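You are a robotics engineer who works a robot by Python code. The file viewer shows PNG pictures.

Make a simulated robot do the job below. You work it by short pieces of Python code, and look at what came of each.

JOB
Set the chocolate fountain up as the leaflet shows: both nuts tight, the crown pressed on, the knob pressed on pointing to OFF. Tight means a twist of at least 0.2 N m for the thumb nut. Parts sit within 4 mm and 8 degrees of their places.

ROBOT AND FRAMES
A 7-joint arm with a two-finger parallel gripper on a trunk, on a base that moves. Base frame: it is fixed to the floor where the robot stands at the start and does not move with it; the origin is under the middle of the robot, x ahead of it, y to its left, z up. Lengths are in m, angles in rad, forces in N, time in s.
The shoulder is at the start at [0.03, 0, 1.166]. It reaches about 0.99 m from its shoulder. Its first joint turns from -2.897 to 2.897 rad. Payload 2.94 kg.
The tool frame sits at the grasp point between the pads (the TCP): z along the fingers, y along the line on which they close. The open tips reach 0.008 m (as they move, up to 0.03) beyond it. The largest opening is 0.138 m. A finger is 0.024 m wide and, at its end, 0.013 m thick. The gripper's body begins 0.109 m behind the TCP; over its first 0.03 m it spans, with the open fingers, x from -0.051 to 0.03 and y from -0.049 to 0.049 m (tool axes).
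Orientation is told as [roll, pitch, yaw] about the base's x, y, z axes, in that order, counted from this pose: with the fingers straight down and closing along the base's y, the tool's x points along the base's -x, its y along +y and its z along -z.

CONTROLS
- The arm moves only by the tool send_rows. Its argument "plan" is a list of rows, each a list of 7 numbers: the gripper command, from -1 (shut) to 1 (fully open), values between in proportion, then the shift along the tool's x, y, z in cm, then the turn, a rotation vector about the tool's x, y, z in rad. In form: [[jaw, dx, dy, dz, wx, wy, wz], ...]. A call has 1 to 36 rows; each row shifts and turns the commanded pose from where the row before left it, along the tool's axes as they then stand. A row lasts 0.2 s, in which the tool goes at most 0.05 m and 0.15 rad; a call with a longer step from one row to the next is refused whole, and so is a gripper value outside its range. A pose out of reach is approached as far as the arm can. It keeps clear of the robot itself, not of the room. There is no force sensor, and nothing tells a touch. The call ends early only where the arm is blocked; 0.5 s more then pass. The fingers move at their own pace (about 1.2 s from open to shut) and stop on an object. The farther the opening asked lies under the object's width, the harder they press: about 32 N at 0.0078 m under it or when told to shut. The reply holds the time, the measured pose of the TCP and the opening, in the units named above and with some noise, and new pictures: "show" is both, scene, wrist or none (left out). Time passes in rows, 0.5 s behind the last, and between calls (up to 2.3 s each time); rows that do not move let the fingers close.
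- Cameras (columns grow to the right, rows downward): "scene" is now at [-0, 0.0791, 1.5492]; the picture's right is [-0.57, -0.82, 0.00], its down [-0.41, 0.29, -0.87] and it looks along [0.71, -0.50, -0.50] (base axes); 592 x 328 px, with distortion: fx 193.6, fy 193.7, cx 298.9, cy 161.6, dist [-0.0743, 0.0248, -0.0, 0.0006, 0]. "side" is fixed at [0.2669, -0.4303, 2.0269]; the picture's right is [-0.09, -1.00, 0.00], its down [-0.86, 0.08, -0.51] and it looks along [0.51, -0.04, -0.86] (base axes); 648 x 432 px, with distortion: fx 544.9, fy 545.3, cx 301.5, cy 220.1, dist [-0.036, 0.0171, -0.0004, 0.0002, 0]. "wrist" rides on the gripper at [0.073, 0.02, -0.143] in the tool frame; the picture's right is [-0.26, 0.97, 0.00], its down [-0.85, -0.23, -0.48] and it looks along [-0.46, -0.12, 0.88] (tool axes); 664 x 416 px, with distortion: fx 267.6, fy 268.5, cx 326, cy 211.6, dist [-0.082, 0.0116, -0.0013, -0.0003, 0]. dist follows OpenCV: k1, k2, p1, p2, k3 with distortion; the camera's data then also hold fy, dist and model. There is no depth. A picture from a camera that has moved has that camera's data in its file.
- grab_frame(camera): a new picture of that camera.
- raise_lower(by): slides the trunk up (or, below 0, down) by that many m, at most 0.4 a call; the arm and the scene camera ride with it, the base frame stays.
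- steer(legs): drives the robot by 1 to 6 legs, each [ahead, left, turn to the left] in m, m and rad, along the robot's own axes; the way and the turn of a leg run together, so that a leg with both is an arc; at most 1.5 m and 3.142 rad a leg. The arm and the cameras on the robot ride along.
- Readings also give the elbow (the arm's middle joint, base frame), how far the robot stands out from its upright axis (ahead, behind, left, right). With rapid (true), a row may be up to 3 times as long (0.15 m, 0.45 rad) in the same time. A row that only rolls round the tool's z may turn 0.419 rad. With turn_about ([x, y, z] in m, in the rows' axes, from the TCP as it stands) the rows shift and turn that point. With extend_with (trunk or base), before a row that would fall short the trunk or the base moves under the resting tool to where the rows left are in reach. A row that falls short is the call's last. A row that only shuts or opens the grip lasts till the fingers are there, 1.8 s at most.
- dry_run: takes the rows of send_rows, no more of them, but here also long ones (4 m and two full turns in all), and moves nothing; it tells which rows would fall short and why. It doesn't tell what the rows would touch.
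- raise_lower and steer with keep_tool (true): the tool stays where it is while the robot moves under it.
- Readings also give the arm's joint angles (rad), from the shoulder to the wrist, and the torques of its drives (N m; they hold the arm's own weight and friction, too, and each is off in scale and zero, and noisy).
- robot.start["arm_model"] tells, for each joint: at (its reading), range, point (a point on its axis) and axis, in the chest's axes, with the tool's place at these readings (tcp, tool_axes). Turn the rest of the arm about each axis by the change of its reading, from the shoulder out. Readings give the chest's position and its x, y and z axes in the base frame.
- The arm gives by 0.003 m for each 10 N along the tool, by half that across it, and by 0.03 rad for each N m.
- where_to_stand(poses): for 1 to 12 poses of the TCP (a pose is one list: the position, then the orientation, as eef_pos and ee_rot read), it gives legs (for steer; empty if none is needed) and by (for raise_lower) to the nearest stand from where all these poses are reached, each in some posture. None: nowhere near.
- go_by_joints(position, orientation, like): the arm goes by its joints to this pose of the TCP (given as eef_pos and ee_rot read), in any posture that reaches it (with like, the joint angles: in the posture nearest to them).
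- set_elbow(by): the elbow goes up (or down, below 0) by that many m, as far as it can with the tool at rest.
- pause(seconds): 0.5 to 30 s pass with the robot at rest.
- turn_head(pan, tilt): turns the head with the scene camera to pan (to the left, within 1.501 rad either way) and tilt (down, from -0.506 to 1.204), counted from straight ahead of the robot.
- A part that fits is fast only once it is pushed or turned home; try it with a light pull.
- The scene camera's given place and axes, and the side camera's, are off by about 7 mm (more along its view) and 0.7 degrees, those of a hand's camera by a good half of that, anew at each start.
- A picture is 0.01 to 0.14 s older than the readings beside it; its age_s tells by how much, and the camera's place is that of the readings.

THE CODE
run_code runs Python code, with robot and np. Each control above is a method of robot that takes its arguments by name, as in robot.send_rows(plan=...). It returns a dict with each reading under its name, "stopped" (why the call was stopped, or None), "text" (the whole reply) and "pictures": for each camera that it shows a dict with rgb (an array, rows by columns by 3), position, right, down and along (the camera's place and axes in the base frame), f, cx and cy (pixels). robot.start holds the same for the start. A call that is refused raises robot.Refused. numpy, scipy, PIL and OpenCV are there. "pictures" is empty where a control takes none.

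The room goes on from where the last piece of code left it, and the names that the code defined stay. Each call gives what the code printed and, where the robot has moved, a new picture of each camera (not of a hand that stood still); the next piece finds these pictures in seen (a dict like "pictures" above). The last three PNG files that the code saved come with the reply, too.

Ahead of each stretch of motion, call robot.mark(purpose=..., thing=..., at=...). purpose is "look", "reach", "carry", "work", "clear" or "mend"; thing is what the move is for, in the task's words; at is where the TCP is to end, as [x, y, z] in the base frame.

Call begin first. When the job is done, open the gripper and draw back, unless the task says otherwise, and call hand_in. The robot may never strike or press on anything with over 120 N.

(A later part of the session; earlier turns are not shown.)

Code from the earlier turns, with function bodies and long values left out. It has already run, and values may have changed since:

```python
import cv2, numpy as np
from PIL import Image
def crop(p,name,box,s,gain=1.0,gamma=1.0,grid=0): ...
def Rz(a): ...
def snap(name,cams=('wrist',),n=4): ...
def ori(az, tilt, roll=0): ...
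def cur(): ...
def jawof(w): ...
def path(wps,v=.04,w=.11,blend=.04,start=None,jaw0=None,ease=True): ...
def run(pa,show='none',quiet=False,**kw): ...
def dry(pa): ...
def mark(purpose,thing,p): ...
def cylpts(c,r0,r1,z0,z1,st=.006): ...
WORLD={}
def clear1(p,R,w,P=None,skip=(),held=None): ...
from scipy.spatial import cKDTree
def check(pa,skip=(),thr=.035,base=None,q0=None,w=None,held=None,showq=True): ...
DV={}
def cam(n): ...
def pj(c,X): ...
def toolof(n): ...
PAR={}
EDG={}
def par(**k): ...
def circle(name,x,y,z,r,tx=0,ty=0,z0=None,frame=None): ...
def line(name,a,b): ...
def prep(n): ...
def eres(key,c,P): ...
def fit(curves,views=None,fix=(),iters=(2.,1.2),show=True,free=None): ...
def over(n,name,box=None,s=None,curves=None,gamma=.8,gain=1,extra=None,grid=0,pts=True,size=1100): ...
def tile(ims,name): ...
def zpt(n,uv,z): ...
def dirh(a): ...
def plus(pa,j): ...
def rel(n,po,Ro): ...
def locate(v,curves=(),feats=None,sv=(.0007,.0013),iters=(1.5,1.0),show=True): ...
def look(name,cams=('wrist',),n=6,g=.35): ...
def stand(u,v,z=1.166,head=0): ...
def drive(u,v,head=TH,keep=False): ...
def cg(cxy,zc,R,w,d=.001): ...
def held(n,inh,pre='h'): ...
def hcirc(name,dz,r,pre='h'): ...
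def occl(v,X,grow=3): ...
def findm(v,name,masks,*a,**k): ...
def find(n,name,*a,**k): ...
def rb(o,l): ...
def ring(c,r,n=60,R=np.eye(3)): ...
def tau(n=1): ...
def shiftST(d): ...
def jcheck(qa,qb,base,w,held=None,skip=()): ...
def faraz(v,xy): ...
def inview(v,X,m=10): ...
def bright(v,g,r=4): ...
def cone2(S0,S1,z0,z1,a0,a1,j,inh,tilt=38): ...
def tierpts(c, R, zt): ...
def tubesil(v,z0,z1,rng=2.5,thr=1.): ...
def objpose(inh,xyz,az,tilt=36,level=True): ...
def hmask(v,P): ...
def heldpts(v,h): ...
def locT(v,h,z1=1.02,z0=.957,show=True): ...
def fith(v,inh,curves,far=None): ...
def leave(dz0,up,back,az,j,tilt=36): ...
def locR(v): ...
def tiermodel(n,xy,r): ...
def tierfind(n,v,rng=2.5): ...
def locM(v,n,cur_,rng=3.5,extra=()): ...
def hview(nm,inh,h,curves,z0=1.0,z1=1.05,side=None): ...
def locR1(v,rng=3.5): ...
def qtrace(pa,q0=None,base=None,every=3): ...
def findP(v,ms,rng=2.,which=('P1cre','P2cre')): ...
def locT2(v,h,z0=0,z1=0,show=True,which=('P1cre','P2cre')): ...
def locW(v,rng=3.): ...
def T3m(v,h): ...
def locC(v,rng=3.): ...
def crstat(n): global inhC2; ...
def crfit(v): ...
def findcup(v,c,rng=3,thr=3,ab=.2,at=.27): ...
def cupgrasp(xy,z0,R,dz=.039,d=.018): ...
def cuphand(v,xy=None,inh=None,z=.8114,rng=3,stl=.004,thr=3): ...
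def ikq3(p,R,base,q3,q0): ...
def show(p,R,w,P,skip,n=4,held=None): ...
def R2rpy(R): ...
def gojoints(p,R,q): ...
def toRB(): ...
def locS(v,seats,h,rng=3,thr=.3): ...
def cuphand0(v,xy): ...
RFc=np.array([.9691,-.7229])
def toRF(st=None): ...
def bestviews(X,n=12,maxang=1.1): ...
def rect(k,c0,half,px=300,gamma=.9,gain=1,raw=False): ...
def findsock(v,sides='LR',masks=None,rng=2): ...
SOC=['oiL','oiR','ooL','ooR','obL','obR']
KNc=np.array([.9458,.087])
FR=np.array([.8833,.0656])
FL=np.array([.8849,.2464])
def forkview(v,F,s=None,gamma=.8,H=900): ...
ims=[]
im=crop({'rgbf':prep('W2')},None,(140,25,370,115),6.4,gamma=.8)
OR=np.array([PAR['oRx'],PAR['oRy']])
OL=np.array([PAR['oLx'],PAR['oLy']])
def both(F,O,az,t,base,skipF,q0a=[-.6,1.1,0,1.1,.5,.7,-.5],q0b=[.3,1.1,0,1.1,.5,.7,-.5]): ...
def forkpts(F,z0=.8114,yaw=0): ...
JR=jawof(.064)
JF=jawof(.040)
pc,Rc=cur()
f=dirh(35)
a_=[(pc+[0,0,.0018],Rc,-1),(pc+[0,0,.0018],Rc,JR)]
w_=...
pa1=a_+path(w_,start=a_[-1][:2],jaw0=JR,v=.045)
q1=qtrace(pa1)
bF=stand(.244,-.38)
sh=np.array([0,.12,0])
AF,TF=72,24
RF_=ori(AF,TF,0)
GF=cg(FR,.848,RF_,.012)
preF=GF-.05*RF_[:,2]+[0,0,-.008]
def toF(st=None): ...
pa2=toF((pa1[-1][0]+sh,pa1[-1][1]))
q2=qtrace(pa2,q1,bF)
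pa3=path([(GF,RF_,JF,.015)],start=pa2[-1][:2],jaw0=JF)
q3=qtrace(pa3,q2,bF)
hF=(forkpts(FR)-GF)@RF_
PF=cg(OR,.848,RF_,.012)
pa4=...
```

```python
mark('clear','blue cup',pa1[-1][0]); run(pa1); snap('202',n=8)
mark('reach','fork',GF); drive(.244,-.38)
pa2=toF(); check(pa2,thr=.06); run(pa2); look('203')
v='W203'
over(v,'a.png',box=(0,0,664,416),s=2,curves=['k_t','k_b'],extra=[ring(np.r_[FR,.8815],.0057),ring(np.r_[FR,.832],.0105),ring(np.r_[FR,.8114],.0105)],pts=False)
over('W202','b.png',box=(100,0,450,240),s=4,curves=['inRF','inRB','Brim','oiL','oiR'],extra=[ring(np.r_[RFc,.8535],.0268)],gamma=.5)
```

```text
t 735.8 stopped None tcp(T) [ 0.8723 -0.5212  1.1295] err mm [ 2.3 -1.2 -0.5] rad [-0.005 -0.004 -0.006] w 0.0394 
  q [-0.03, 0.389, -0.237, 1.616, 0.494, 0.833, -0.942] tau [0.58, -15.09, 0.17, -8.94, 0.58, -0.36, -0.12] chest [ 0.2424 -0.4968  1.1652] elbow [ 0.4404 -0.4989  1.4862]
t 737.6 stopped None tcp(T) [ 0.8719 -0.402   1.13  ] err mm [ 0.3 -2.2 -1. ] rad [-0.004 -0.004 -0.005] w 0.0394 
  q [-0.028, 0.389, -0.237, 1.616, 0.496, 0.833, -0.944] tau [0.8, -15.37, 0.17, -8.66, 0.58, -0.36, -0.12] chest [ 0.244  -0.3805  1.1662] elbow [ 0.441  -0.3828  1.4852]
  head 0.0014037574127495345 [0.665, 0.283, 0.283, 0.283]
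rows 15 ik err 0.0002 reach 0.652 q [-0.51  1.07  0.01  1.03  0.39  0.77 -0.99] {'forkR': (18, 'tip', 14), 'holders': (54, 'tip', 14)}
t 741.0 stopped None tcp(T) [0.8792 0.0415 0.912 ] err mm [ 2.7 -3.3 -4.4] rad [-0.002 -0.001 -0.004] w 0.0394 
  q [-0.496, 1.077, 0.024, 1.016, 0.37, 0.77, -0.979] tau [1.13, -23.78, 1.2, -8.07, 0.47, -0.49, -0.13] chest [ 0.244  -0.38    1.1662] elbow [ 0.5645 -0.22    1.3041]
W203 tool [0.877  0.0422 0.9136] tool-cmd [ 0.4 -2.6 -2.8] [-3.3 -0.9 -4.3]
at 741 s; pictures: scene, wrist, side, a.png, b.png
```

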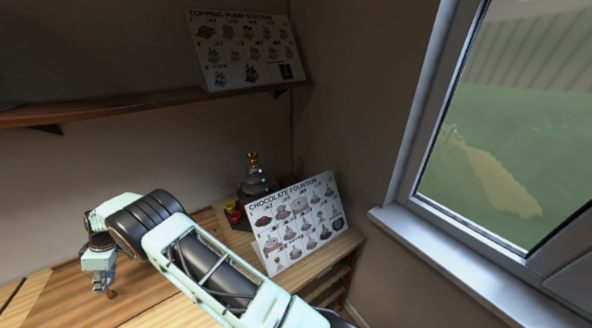

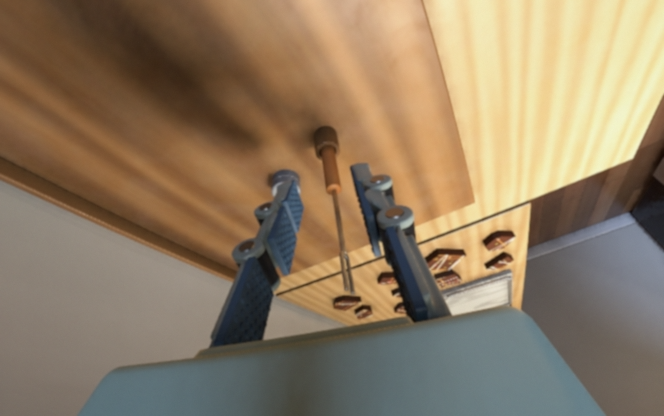

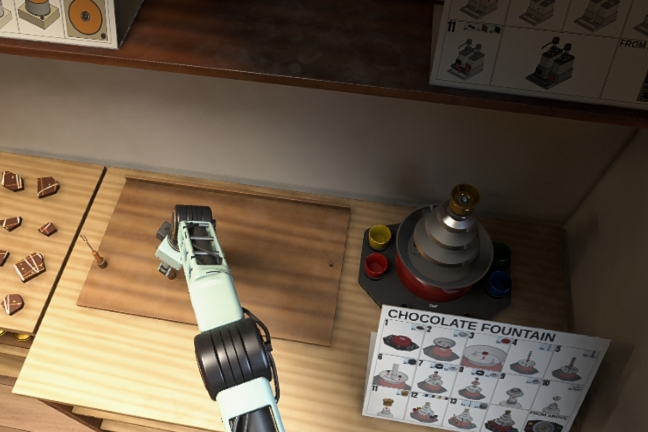

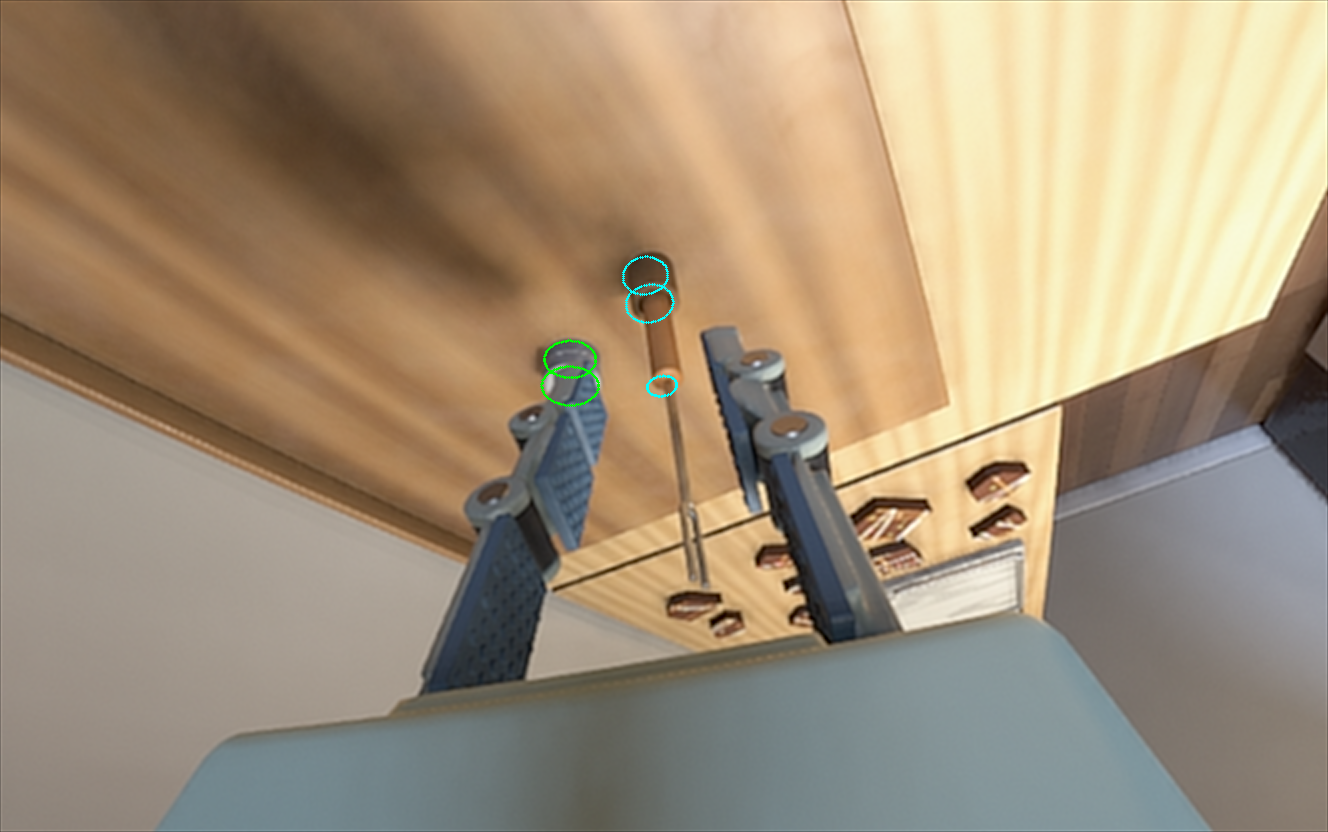

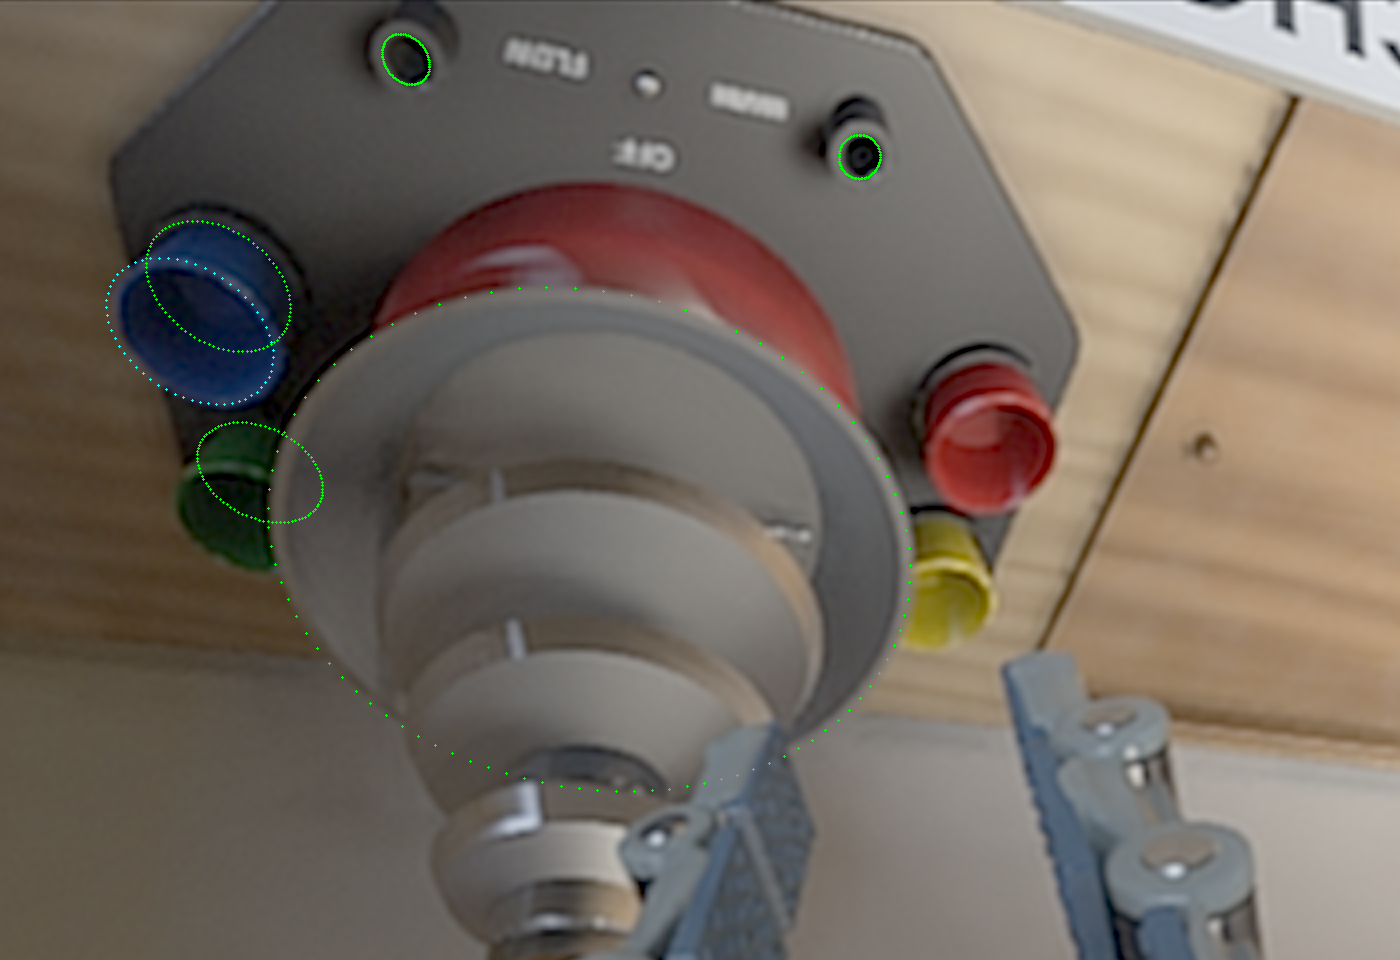

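```python
par(hRx=(FR[0],.003),hRy=(FR[1],.003),hLx=(FL[0],.003),hLy=(FL[1],.003),hd_r=(.0105,.002),hd_z=(.832,.003),hd_b=(.8114,.0003),
    fRx=(FR[0],.003),fRy=(FR[1],.003),fLx=(FL[0],.003),fLy=(FL[1],.003),fk_r=(.0057,.001),fk_z=(.8805,.003))
for s_ in 'LR':
    circle('hb'+s_,'h%sx'%s_,'h%sy'%s_,'hd_b','hd_r'); circle('ht'+s_,'h%sx'%s_,'h%sy'%s_,'hd_z','hd_r'); circle('ft'+s_,'f%sx'%s_,'f%sy'%s_,'fk_z','fk_r')
def findfork(v,s_,rng=3):
    a=faraz(v,(PAR['h%sx'%s_],PAR['h%sy'%s_]))
    find(v,'hb'+s_,rng,arc=(a+.3,a+.7),pol=1,thr=1.5,step=.8); find(v,'ht'+s_,rng,arc=(a+.3,a+.7),pol=-1,thr=1.5,step=.8); find(v,'ft'+s_,rng,arc=(a+.3,a+.7),pol=-1,thr=1.5,step=.7)
FV=['W203','W185','W186','W92','W91']
for v in FV: findfork(v,'R',4 if v=='W203' else 3)
fit(['hbR','htR','ftR'],views=FV)
ims=[]
for v in FV:
    U=pj(cam(v),np.array([np.r_[FR,.805],np.r_[FR,.89]])); box=(int(U[:,0].min()-28),int(max(0,U[:,1].min()-12)),int(U[:,0].max()+28),int(min(416,U[:,1].max()+8)))
    ims.append(over(v,None,box=box,s=560/(box[3]-box[1]),curves=['hbR','htR','ftR']))
tile(ims,'a.png')
```

```text
fRx 880.5(0.2)  fRy 65.2(0.1)  fk_r 7.1(0.2)  fk_z 881.7(0.1)  hRx 881.3(0.1)  hRy 65.6(0.1)  hd_b 812.1(0.1)  hd_r 10.8(0.1)  hd_z 834.7(0.1)
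    W203/hbR:13,0.53 W203/htR:16,0.60 W203/ftR:22,0.57 W185/hbR:31,0.09 W185/htR:32,0.24 W185/ftR:0,0.00 W186/hbR:35,0.31 W186/htR:30,0.23 W186/ftR:0,0.00 W92/hbR:26,1.30 W92/htR:5,0.79 W92/ftR:53,0.29 W91/hbR:56,0.18 W91/htR:57,0.28 W91/ftR:37,0.27
at 741 s; pictures: a.png
```

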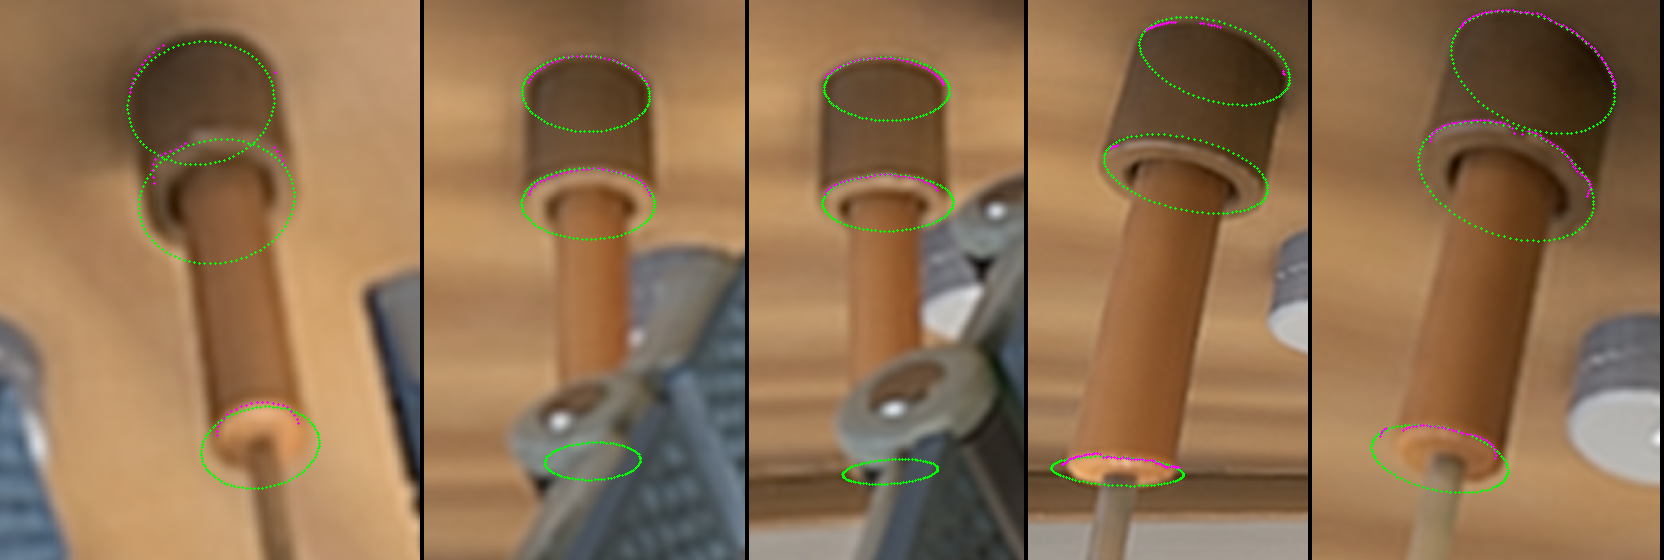

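```python
par(hd_r=(.0108,.0003),hd_z=(.8335,.001),hd_b=(.8114,.0003),fk_r=(.0055,.0003),fk_z=(.8814,.0005))
def sil(name,v,x,y,r,z0,z1):
    """the two side outlines of an upright cylinder, as seen in view v"""
    c=cam(v)['position']; d=np.array([PAR[x]-c[0],PAR[y]-c[1]]); d/=np.linalg.norm(d); n=np.array([-d[1],d[0]]); out=[]
    rr=PAR[r] if isinstance(r,str) else r
    for sg,nm in ((1,'a'),(-1,'b')):
        o=sg*rr*n; line(name+nm,([x,float(o[0])],[y,float(o[1])],z0),([x,float(o[0])],[y,float(o[1])],z1)); out.append(name+nm)
    return out
v='W203'; X=zpt(v,(333,188.5),.8814); print(X, zpt(v,(325.5,135),.8114))
par(fRx=(X[0],.003),fRy=(X[1],.003),hRx=(X[0],.003),hRy=(X[1],.003))
findfork(v,'R',3); cs=sil('fs',v,'fRx','fRy','fk_r',.845,.874)+sil('hs',v,'hRx','hRy','hd_r',.816,.83)
for c_ in cs: find(v,c_,2,thr=2,step=.8)
fit(['hbR','htR','ftR']+cs,views=[v],free=['hRx','hRy','fRx','fRy','hd_z'])
over(v,'a.png',box=(295,115,365,205),s=10,curves=['hbR','htR','ftR']+cs)
print(toolof(v)[0]-cur()[0])
```

```text
[0.8795 0.0629 0.8814] [0.8793 0.0649 0.8114]
hRx 880.2(0.1)  hRy 65.0(0.1)  fRx 879.5(0.1)  fRy 63.5(0.2)  hd_z 834.4(0.3)
    W203/hbR:35,0.06 W203/htR:33,0.28 W203/ftR:23,0.08 W203/fsa:30,0.36 W203/fsb:30,0.33 W203/hsa:12,0.08 W203/hsb:12,0.10
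[-0.     -0.0016 -0.0016]
at 741 s; pictures: a.png
```

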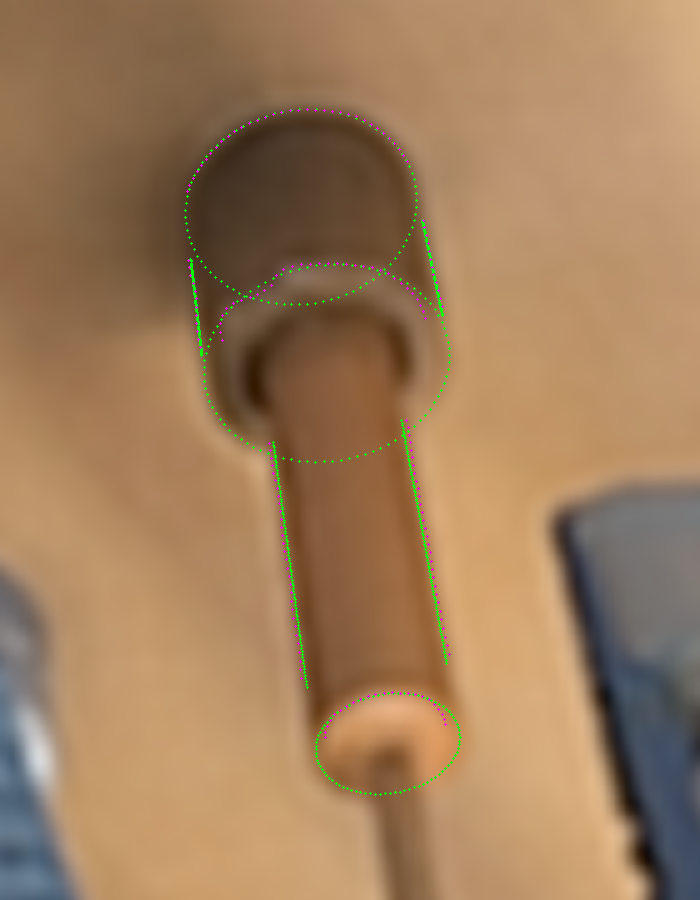

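```python
FRv=np.array([.8798,.0643]); off=toolof(v)[0]-cur()[0]
shiftST(off*[1,1,1]); 
GF=cg(FRv,.8485,RF_,.012); J28=jawof(.028)
pa=path([(GF-.012*RF_[:,2],RF_,J28),(GF,RF_,J28,.012)])
mark('reach','fork',GF); run(plus(pa,-1)); look('204')
v='W204'; findfork(v,'R',3)
fit(['hbR','htR'],views=[v],free=['hRx','hRy'])
over(v,'a.png',box=(260,110,420,340),s=4.5,curves=['hbR','htR','ftR'],extra=[np.array([np.r_[PAR['hRx'],PAR['hRy'],z] for z in np.arange(.8114,.963,.005)])])
```

```text
t 742.9 stopped None tcp(T) [0.8818 0.0621 0.8782] err mm [ 2.4 -0.7 -1. ] rad [-0.002 -0.001 -0.004] w 0.0116 
  q [-0.524, 1.178, 0.023, 0.915, 0.363, 0.761, -0.951] tau [0.5, -24.06, 1.0, -8.02, 0.4, -0.41, -0.09] chest [ 0.2441 -0.38    1.1662] elbow [ 0.5725 -0.206   1.2722]
W204 tool [0.8808 0.0631 0.8795] tool-cmd [1.5 0.3 0.3] [-2.4 -2.2 -3.8]
hRx 881.9(0.1)  hRy 65.5(0.1)
    W204/hbR:40,0.40 W204/htR:32,0.39
at 743 s; pictures: scene, wrist, side, a.png
```

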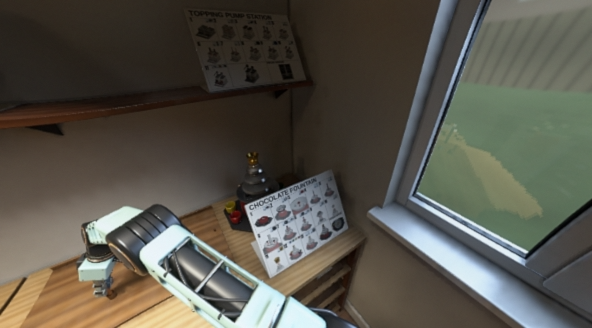

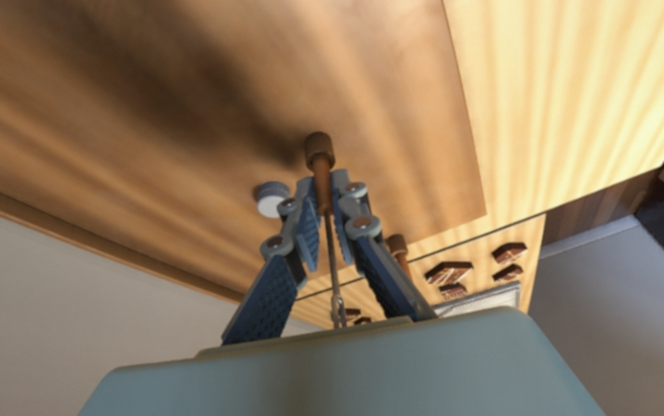

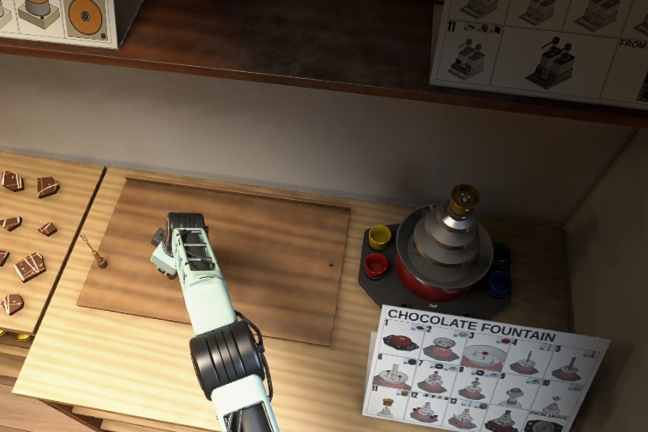

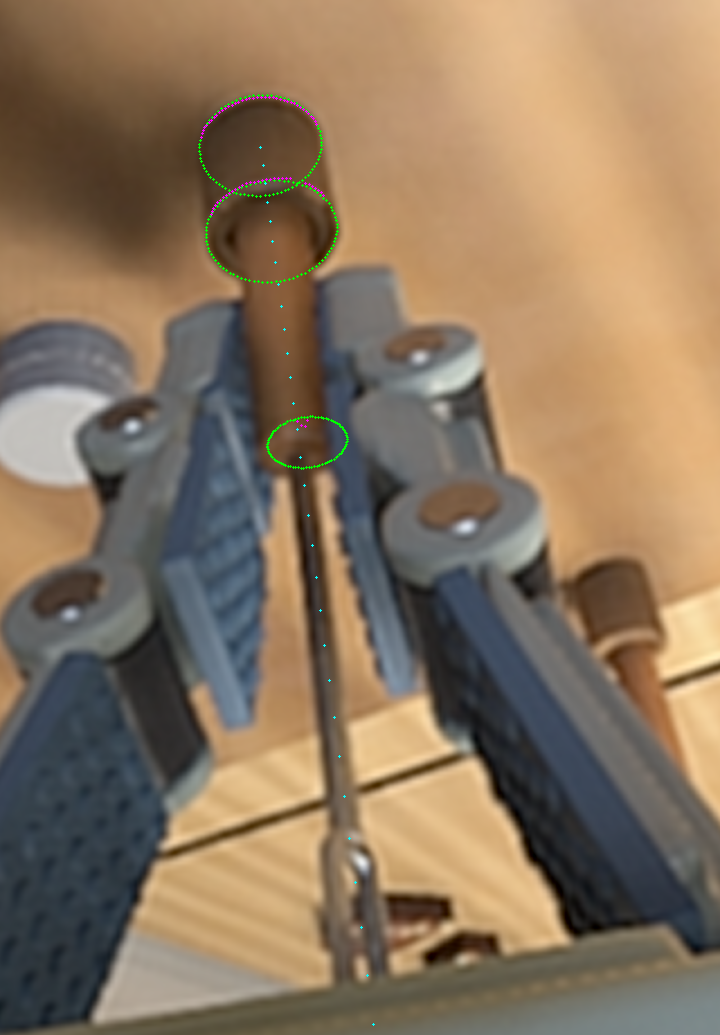

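```python
inhF=rel(v,np.array([PAR['hRx'],PAR['hRy'],.8114]),np.eye(3)); print(inhF[0])
WORLD.pop('forkR',None); hF=forkpts((0,0),0)@inhF[1].T+inhF[0]; kF=cKDTree(hF)
PF,RP=objpose(inhF,np.r_[OR,.8117],AF,TF); print(PF)
def minclear(p,R,w,kd,skip=('table','tray','socks','base')):
    cl=clear1(p,R,w,None,skip,kd); k=min(cl,key=lambda k:cl[k][0]); return cl[k][0],k+'/'+cl[k][1]
for dz in (.036,.06,.09,.12,.15,.19):
    best=max(((minclear(PF+[du,dv,dz],RP,.012,kF),du,dv) for du in (-.005,0,.005,.01,.015) for dv in (0,-.01,-.02,-.03)),key=lambda a:a[0][0]-.15*abs(a[2]))
    print(dz,minclear(PF+[0,0,dz],RP,.012,kF),best)
```

```text
[ 0.0252 -0.0001  0.0633]
[ 0.8739 -0.648   0.8798]
0.036 (np.float64(0.019165325243155378), 'bowl/k1') ((np.float64(0.029011984880888467), 'bowl/tip'), 0.01, -0.03)
0.06 (np.float64(0.013622751283325369), 'bowl/tip') ((np.float64(0.022014564080183124), 'bowl/tip'), 0.01, -0.03)
0.09 (np.float64(0.018032972149943195), 'leaflet/cam') ((np.float64(0.03335888202525573), 'leaflet/cam'), 0.015, -0.03)
0.12 (np.float64(0.026625525813228423), 'leaflet/cam') ((np.float64(0.039510385493569805), 'leaflet/cam'), 0.015, -0.03)
0.15 (np.float64(0.0514074250635275), 'leaflet/cam') ((np.float64(0.05793360889487231), 'bowl/held'), 0.015, -0.03)
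0.19 (np.float64(0.06997905777490436), 'leaflet/k1') ((np.float64(0.08052537814861209), 'T2/tip'), 0.015, -0.02)
at 743 s; pictures: none, as the robot has not moved
```

```python
pc,Rc=cur()
pa4=path([(pc+[0,0,.032],Rc,-1,.015),(pc+[-.004,-.03,.09],RP,-1),(np.array([.868,-.25,1.045]),RP,-1),(np.array([.872,-.52,1.07]),RP,-1),(PF+[.010,-.018,.17],RP,-1),(PF+[.012,-.028,.10],RP,-1),(PF+[.006,-.024,.055],RP,-1,.03),(PF+[0,0,.035],RP,-1,.015)],v=.045)
check(pa4,thr=.05,w=.012,held=hF); qtrace(pa4); print(dry(pa4+[(PF,RP,-1)]))
for i in range(len(pa4)-9,len(pa4)): print(i,(pa4[i][0]-PF).round(3),minclear(pa4[i][0],RP,.012,kF))
```

```text
rows 27 ik err 0.0002 reach 0.704 q [ 0.58  1.16 -0.    0.83  0.42  1.28 -1.99] {'holders': (2, 'held', 0), 'tray': (4, 'held', 0), 'socks': (9, 'held', 26), 'base': (10, 'held', 26), 'table': (16, 'held', 0), 'bowl': (19, 'k1', 26), 'leaflet': (21, 'body', 26), 'knob': (42, 'tip', 0)}
   max step [0.08 0.13 0.02 0.2  0.01 0.1  0.07] end [ 0.58  1.16 -0.    0.83  0.42  1.28 -1.99]
every row is in reach
18 [0.004 0.058 0.181] (np.float64(0.061890634657209155), 'T2/tip')
19 [0.007 0.015 0.174] (np.float64(0.062323452225704276), 'T2/tip')
20 [ 0.01  -0.014  0.154] (np.float64(0.05742467280251246), 'bowl/held')
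21 [ 0.011 -0.025  0.117] (np.float64(0.03448723664875239), 'leaflet/cam')
22 [ 0.009 -0.026  0.082] (np.float64(0.026618572947805418), 'leaflet/cam')
23 [ 0.006 -0.021  0.058] (np.float64(0.019683422332599183), 'bowl/tip')
24 [ 0.003 -0.012  0.045] (np.float64(0.02093483124305162), 'bowl/tip')
25 [ 0.001 -0.003  0.038] (np.float64(0.020751854235778584), 'bowl/tip')
26 [0.    0.    0.035] (np.float64(0.018810108843216017), 'bowl/k1')
at 743 s; pictures: scene, wrist, side
```

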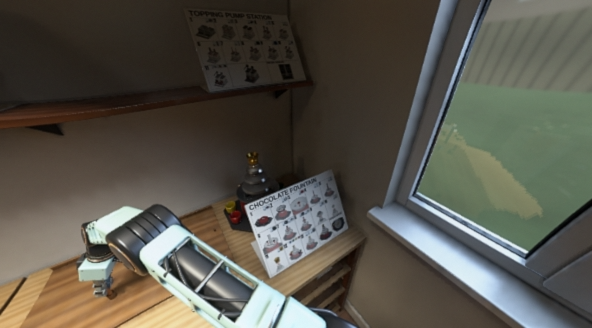

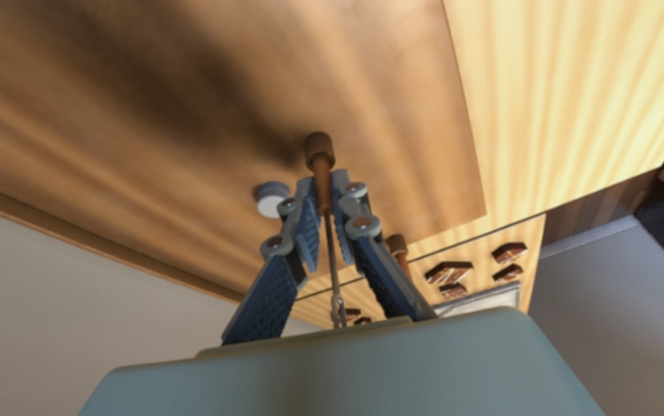

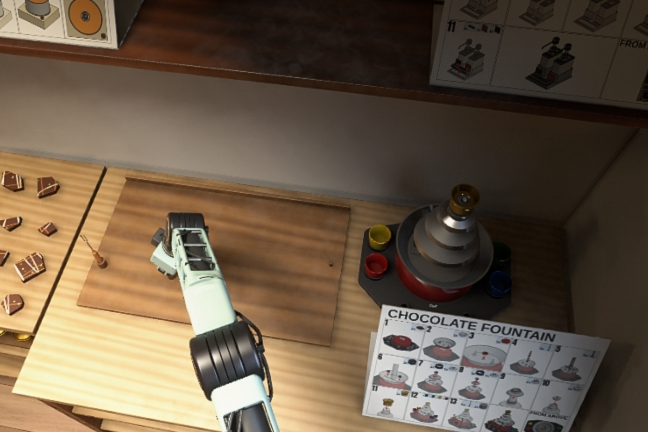

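```python
pa4=path([(pc+[0,0,.042],Rc,-1,.015),(pc+[-.004,-.03,.10],RP,-1),(np.array([.868,-.25,1.045]),RP,-1),(np.array([.872,-.52,1.07]),RP,-1),(PF+[.006,-.010,.17],RP,-1),(PF+[.009,-.020,.10],RP,-1),(PF+[.003,-.018,.055],RP,-1,.03),(PF+[0,0,.035],RP,-1,.015)],v=.045)
check(pa4,thr=.05,w=.012,held=hF)
mark('carry','fork',PF); run(pa4); look('205',n=12); t0=tau()
v='W205'; held(v,inhF); print('fork end',np.round([PAR['hx'],PAR['hy'],PAR['hz']],4))
hcirc('hf_b',0,.0057); hcirc('hf_t',.070,.0057)
over(v,'a.png',box=(0,0,664,416),s=2,curves=['hf_b','hf_t','Brim','inRF']+SOC,gamma=.5,pts=False)
over(v,'b.png',box=(285,95,355,185),s=11,curves=['hf_b','oiR','ooR','obR'],gamma=.45)
```

```text
rows 27 ik err 0.0002 reach 0.698 q [ 0.58  1.16 -0.    0.83  0.42  1.28 -1.99] {'holders': (2, 'held', 0), 'tray': (5, 'held', 0), 'socks': (9, 'held', 26), 'base': (10, 'held', 26), 'table': (16, 'held', 0), 'bowl': (19, 'k1', 26), 'leaflet': (20, 'cam', 23), 'knob': (42, 'tip', 0)}
t 748.7 stopped None tcp(T) [ 0.8745 -0.6467  0.9156] err mm [0.6 1.3 0.8] rad [-0.002  0.002 -0.004] w 0.0116 
  q [0.583, 1.161, 0.002, 0.841, 0.419, 1.276, -1.984] tau [0.52, -23.74, 1.19, -7.8, 0.66, 0.32, -0.08] chest [ 0.2432 -0.381   1.1663] elbow [ 0.563  -0.5717  1.2792]
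W205 tool [ 0.8722 -0.6463  0.9154] tool-cmd [-1.7  1.7  0.6] [-0.9 -0.4 -5.2]
fork end [ 0.8733 -0.644   0.8473]
at 749 s; pictures: scene, wrist, side, a.png, b.png
```

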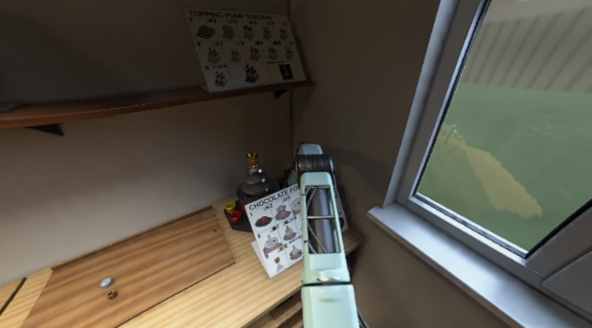

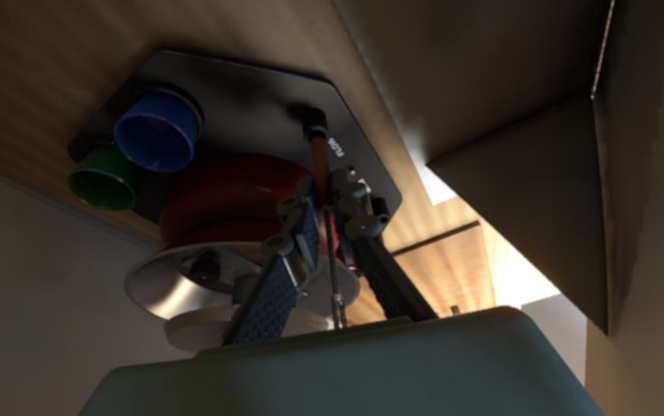

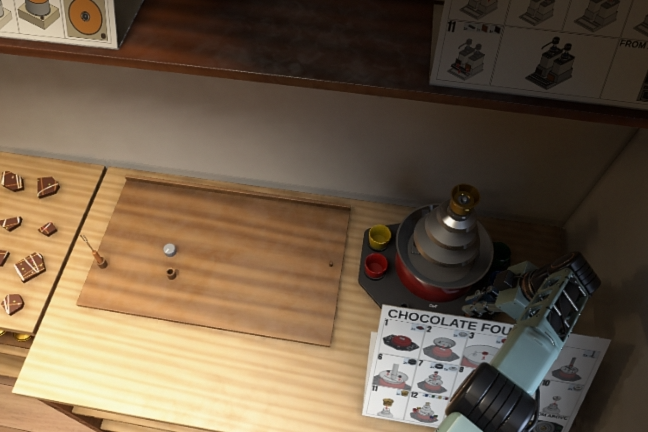

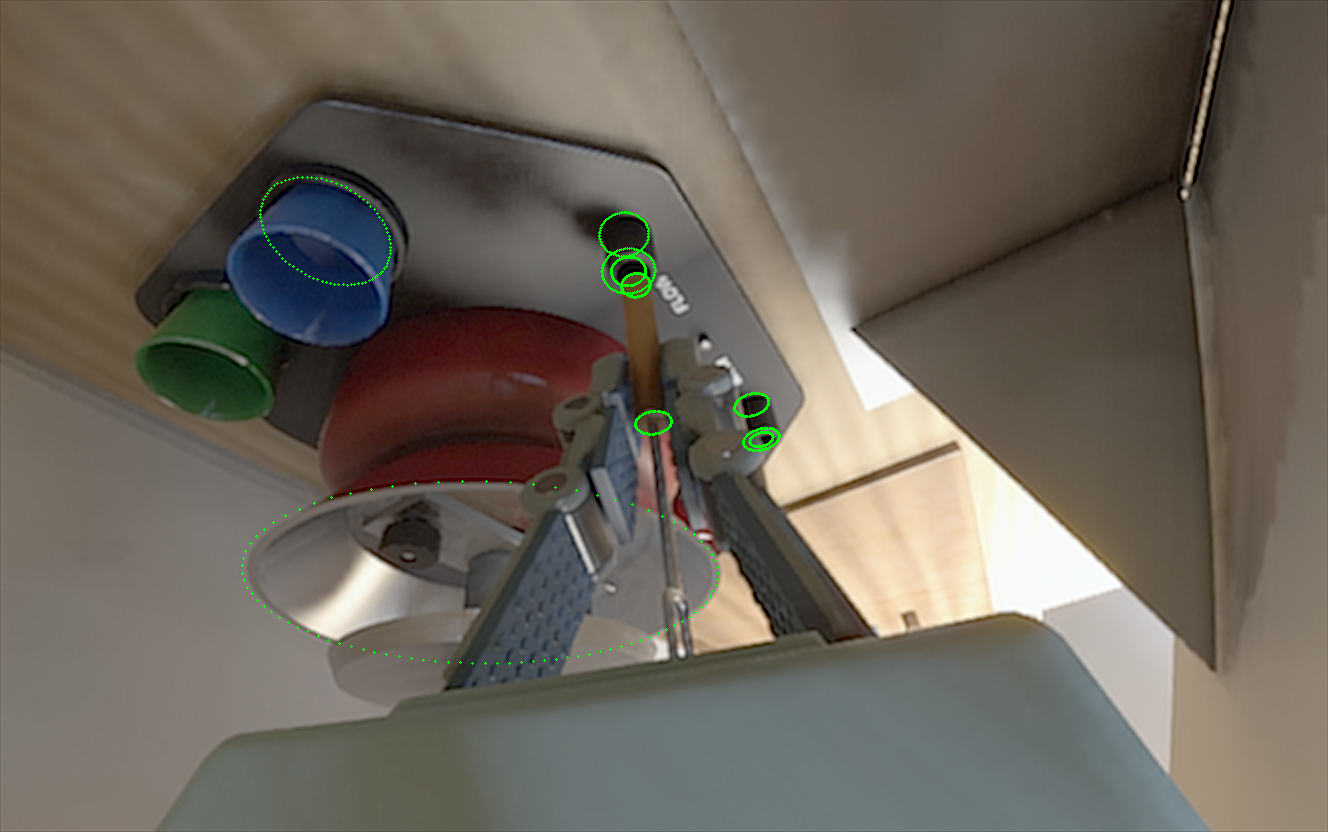

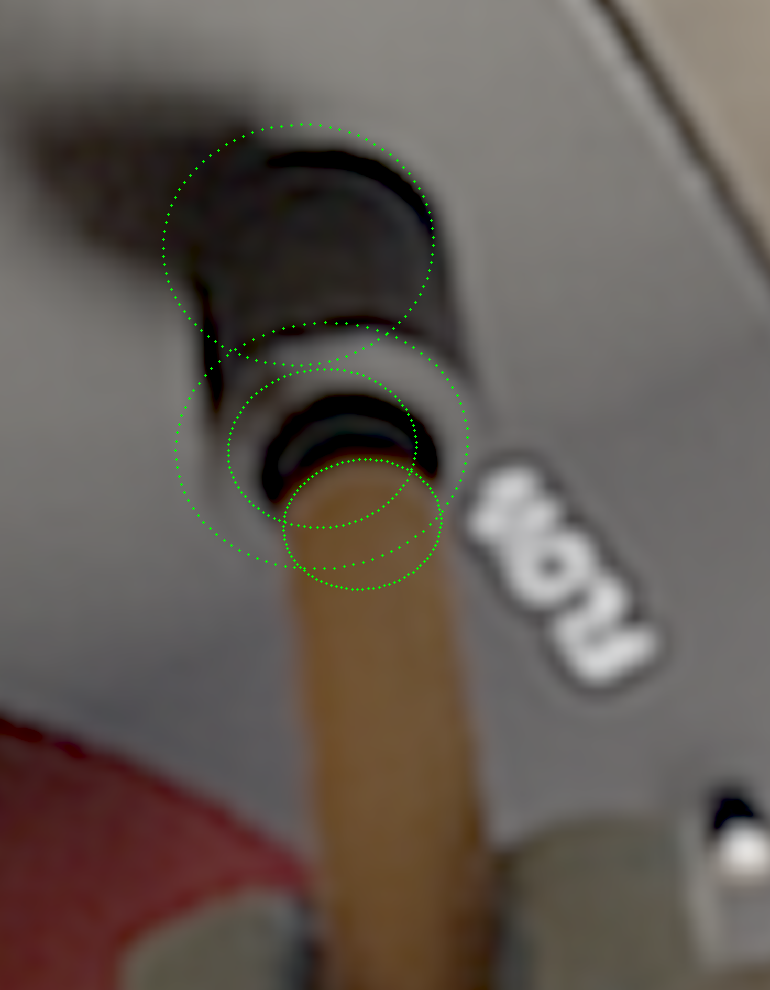

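```python
def locO(v,sides,h,starts=None,show=True):
    best=None
    for x0 in starts or [np.zeros(6)]+[np.r_[a,b,0,0,0,0] for a,b in ((.002,0),(-.002,0),(0,.002),(0,-.002),(.002,-.002),(.002,.002),(-.002,-.002),(-.002,.002))]:
        DV[v]=np.array(x0,float)
        for k_ in [k_ for k_ in EDG if k_[0]==v]: del EDG[k_]
        for it in range(2):
            mk=[occl(v,heldpts(v,h),2)] if h is not None else [np.zeros((416,664),np.uint8)]
            findsock(v,sides,mk,2 if it==0 else 1.2); findm(v,'Brim',mk,3 if it==0 else 1.5,pol=0,thr=1.5)
            locate(v,SOC+['Brim'],sv=(.002,.003),iters=(),show=False)
        sc=sum(np.sum(np.exp(-(eres(k_,cam(v),PAR)/.4)**2)) for k_ in EDG if k_[0]==v and len(EDG[k_]['d']))
        if best is None or sc>best[0]: best=(sc,DV[v].copy(),{k_:EDG[k_] for k_ in EDG if k_[0]==v})
    for k_ in [k_ for k_ in EDG if k_[0]==v]: del EDG[k_]
    DV[v]=best[1]; EDG.update(best[2]); locate(v,SOC+['Brim'],sv=(.002,.003),iters=(),show=show); print('tool-cmd',((toolof(v)[0]-cur()[0])*1e3).round(1))
hF1=hF[(hF@inhF[1]-inhF[0]@inhF[1])[:,2]<.07]
locO(v,'LR',hF1); held(v,inhF); print('fork end',np.round([PAR['hx'],PAR['hy'],PAR['hz']],4),OR,PAR['htx'],PAR['hty'])
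over(v,'b.png',box=(285,95,355,185),s=11,curves=['hf_b','oiR','ooR','obR'],gamma=.45)
over(v,'a.png',box=(100,170,420,350),s=4,curves=['Brim','oiL','ooL','obL'],gamma=.5)
```

```text
W205 dv [ 0.8 -2.2  0.1 -0.1 -0.2  1.6] oiL:17,0.23 oiR:27,0.29 ooL:13,0.37 ooR:29,0.20 obL:17,0.10 obR:21,0.21 Brim:62,0.19
tool-cmd [-0.8 -1.   0.5]
fork end [ 0.8739 -0.6462  0.8475] [ 0.875  -0.6456] -0.001041174128087156 -0.0006476347161578122
at 749 s; pictures: b.png, a.png
```

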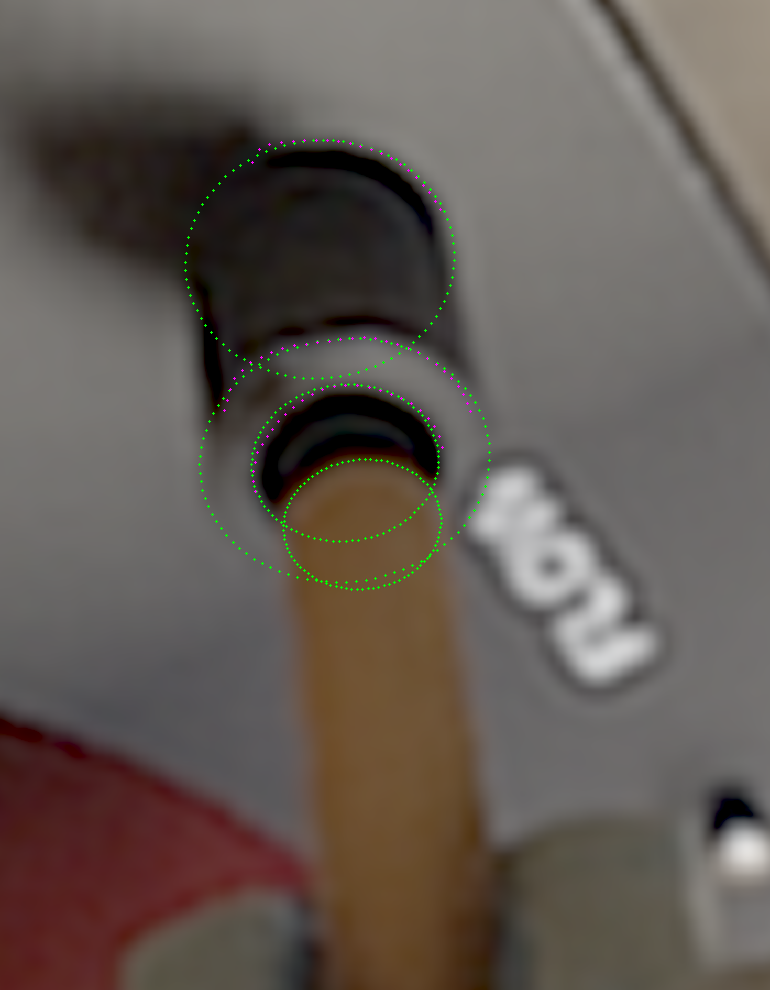

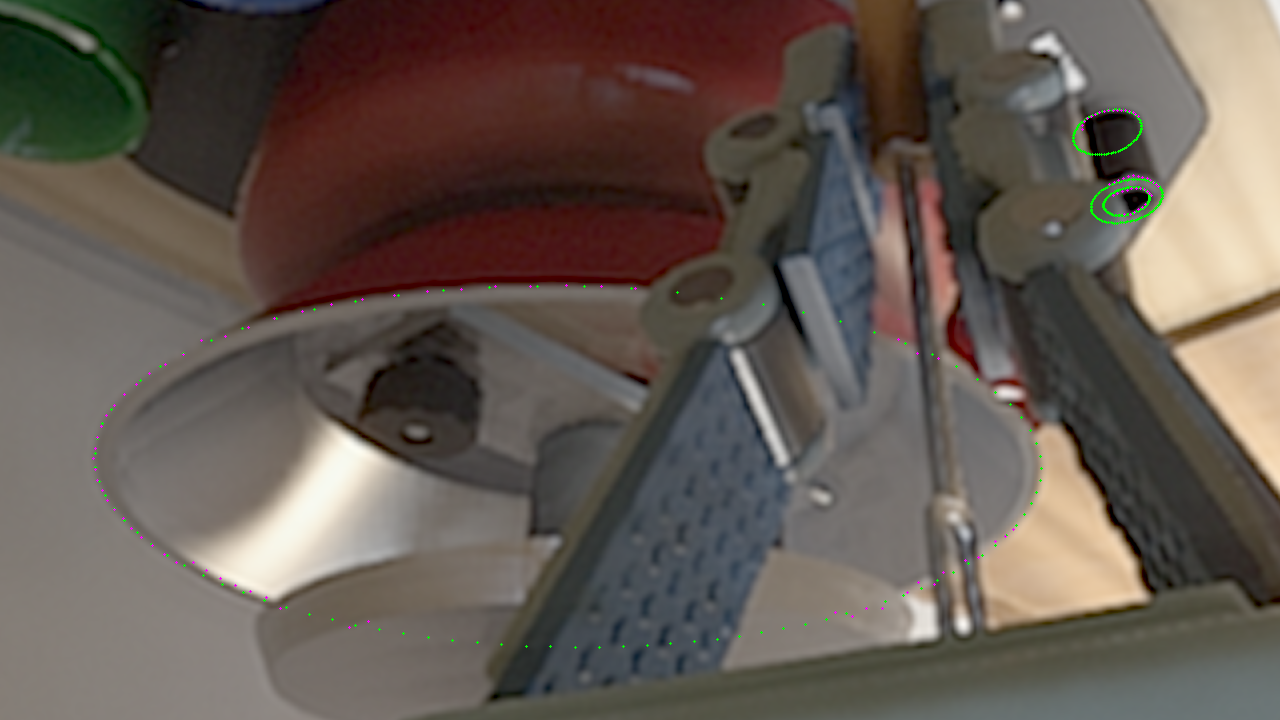

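```python
pc,Rc=cur(); d=np.array([.0009,.0007,0])
pa=path([(pc+d+[0,0,-.004],Rc,-1,.004),(pc+d+[0,0,-.015],Rc,-1,.004)])
run(pa); look('206',n=12,g=0); print((tau()-t0).round(2))
v='W206'; locO(v,'LR',hF1); held(v,inhF); print('fork end',np.round([PAR['hx'],PAR['hy'],PAR['hz']],4),OR)
over(v,'b.png',box=(285,105,355,225),s=8,curves=['hf_b','hf_t','oiR','ooR','obR'],gamma=.45,pts=False)
```

```text
t 750.1 stopped None tcp(T) [ 0.8765 -0.6468  0.9004] err mm [ 1.9 -0.1  0.4] rad [ 0.     0.001 -0.003] w 0.0116 
  q [0.567, 1.192, -0.033, 0.824, 0.456, 1.271, -2.002] tau [0.65, -23.78, 0.9, -7.49, 0.66, 0.27, -0.11] chest [ 0.2432 -0.3811  1.1668] elbow [ 0.5664 -0.566   1.2688]
W206 tool [ 0.8746 -0.6475  0.9021] tool-cmd [ 0.1 -0.8  2. ] [ 0.8  1.3 -1.9]
[ 0.13 -0.04 -0.29  0.31  0.   -0.05 -0.03]
W206 dv [-0.6 -0.8 -0.5 -1.  -1.9 -0.9] oiL:10,0.36 ooL:14,0.24 ooR:13,0.20 obL:15,0.13 obR:24,0.11 Brim:51,0.16
tool-cmd [-0.2 -1.7  1.5]
fork end [ 0.8754 -0.6462  0.8335] [ 0.875  -0.6456]
at 750 s; pictures: scene, wrist, side, b.png
```

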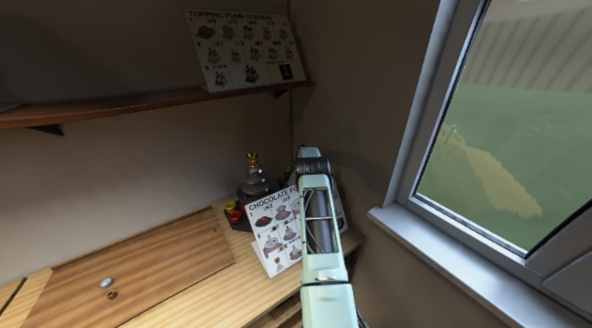

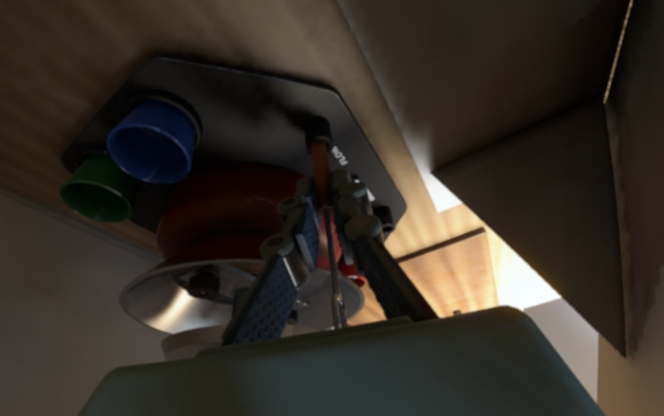

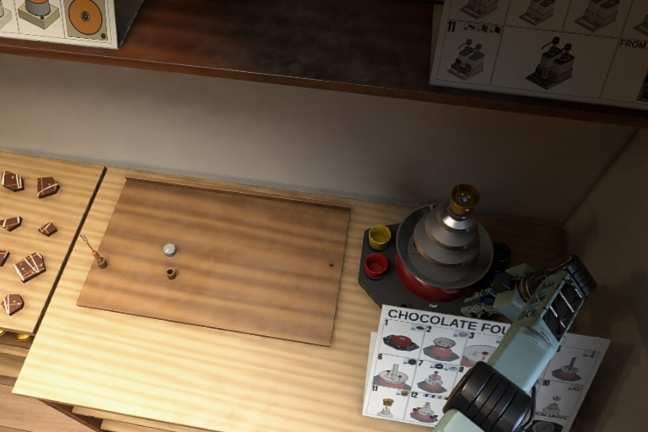

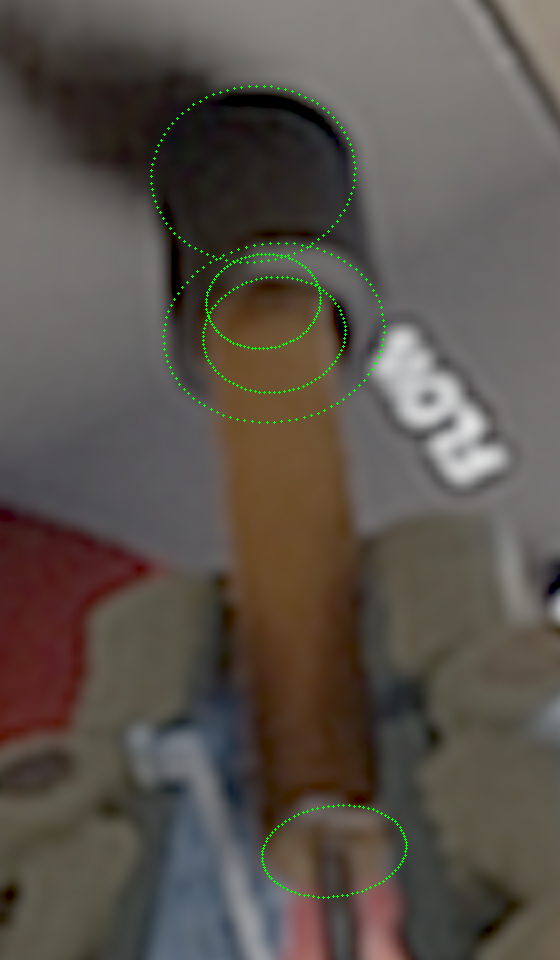

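```python
pc,Rc=cur(); d=np.array([-.0004,.0004,0])
pa=path([(pc+d+[0,0,-.016],Rc,-1,.007),(pc+d+[0,0,-.0228],Rc,-1,.004)])
run(pa); look('207',n=12,g=0); print((tau()-t0).round(2))
v='W207'; locO(v,'LR',hF1); held(v,inhF); print('fork end',np.round([PAR['hx'],PAR['hy'],PAR['hz']],4),OR)
over(v,'b.png',box=(285,115,355,235),s=8,curves=['hf_b','hf_t','oiR','ooR','obR'],gamma=.45,pts=False)
```

```text
t 751.5 stopped None tcp(T) [ 0.8751 -0.648   0.8792] err mm [ 1.  -1.6  2. ] rad [ 0.     0.001 -0.003] w 0.0116 
  q [0.571, 1.225, -0.028, 0.82, 0.454, 1.243, -2.014] tau [0.42, -21.97, 0.96, -7.22, 0.44, 0.11, -0.05] chest [ 0.243  -0.3809  1.1668] elbow [ 0.5688 -0.5721  1.2585]
W207 tool [ 0.8746 -0.6466  0.8786] tool-cmd [ 0.5 -0.2  1.4] [-0.4  0.4 -2.3]
[-0.1   1.77 -0.23  0.58 -0.22 -0.21  0.03]
W207 dv [-0.6 -1.5  0.8 -0.2 -0.5 -0.5] obL:12,0.08 obR:22,0.17 Brim:45,0.10
tool-cmd [-0.  -1.8  2.1]
fork end [ 0.8752 -0.6458  0.8113] [ 0.875  -0.6456]
at 752 s; pictures: scene, wrist, side, b.png
```

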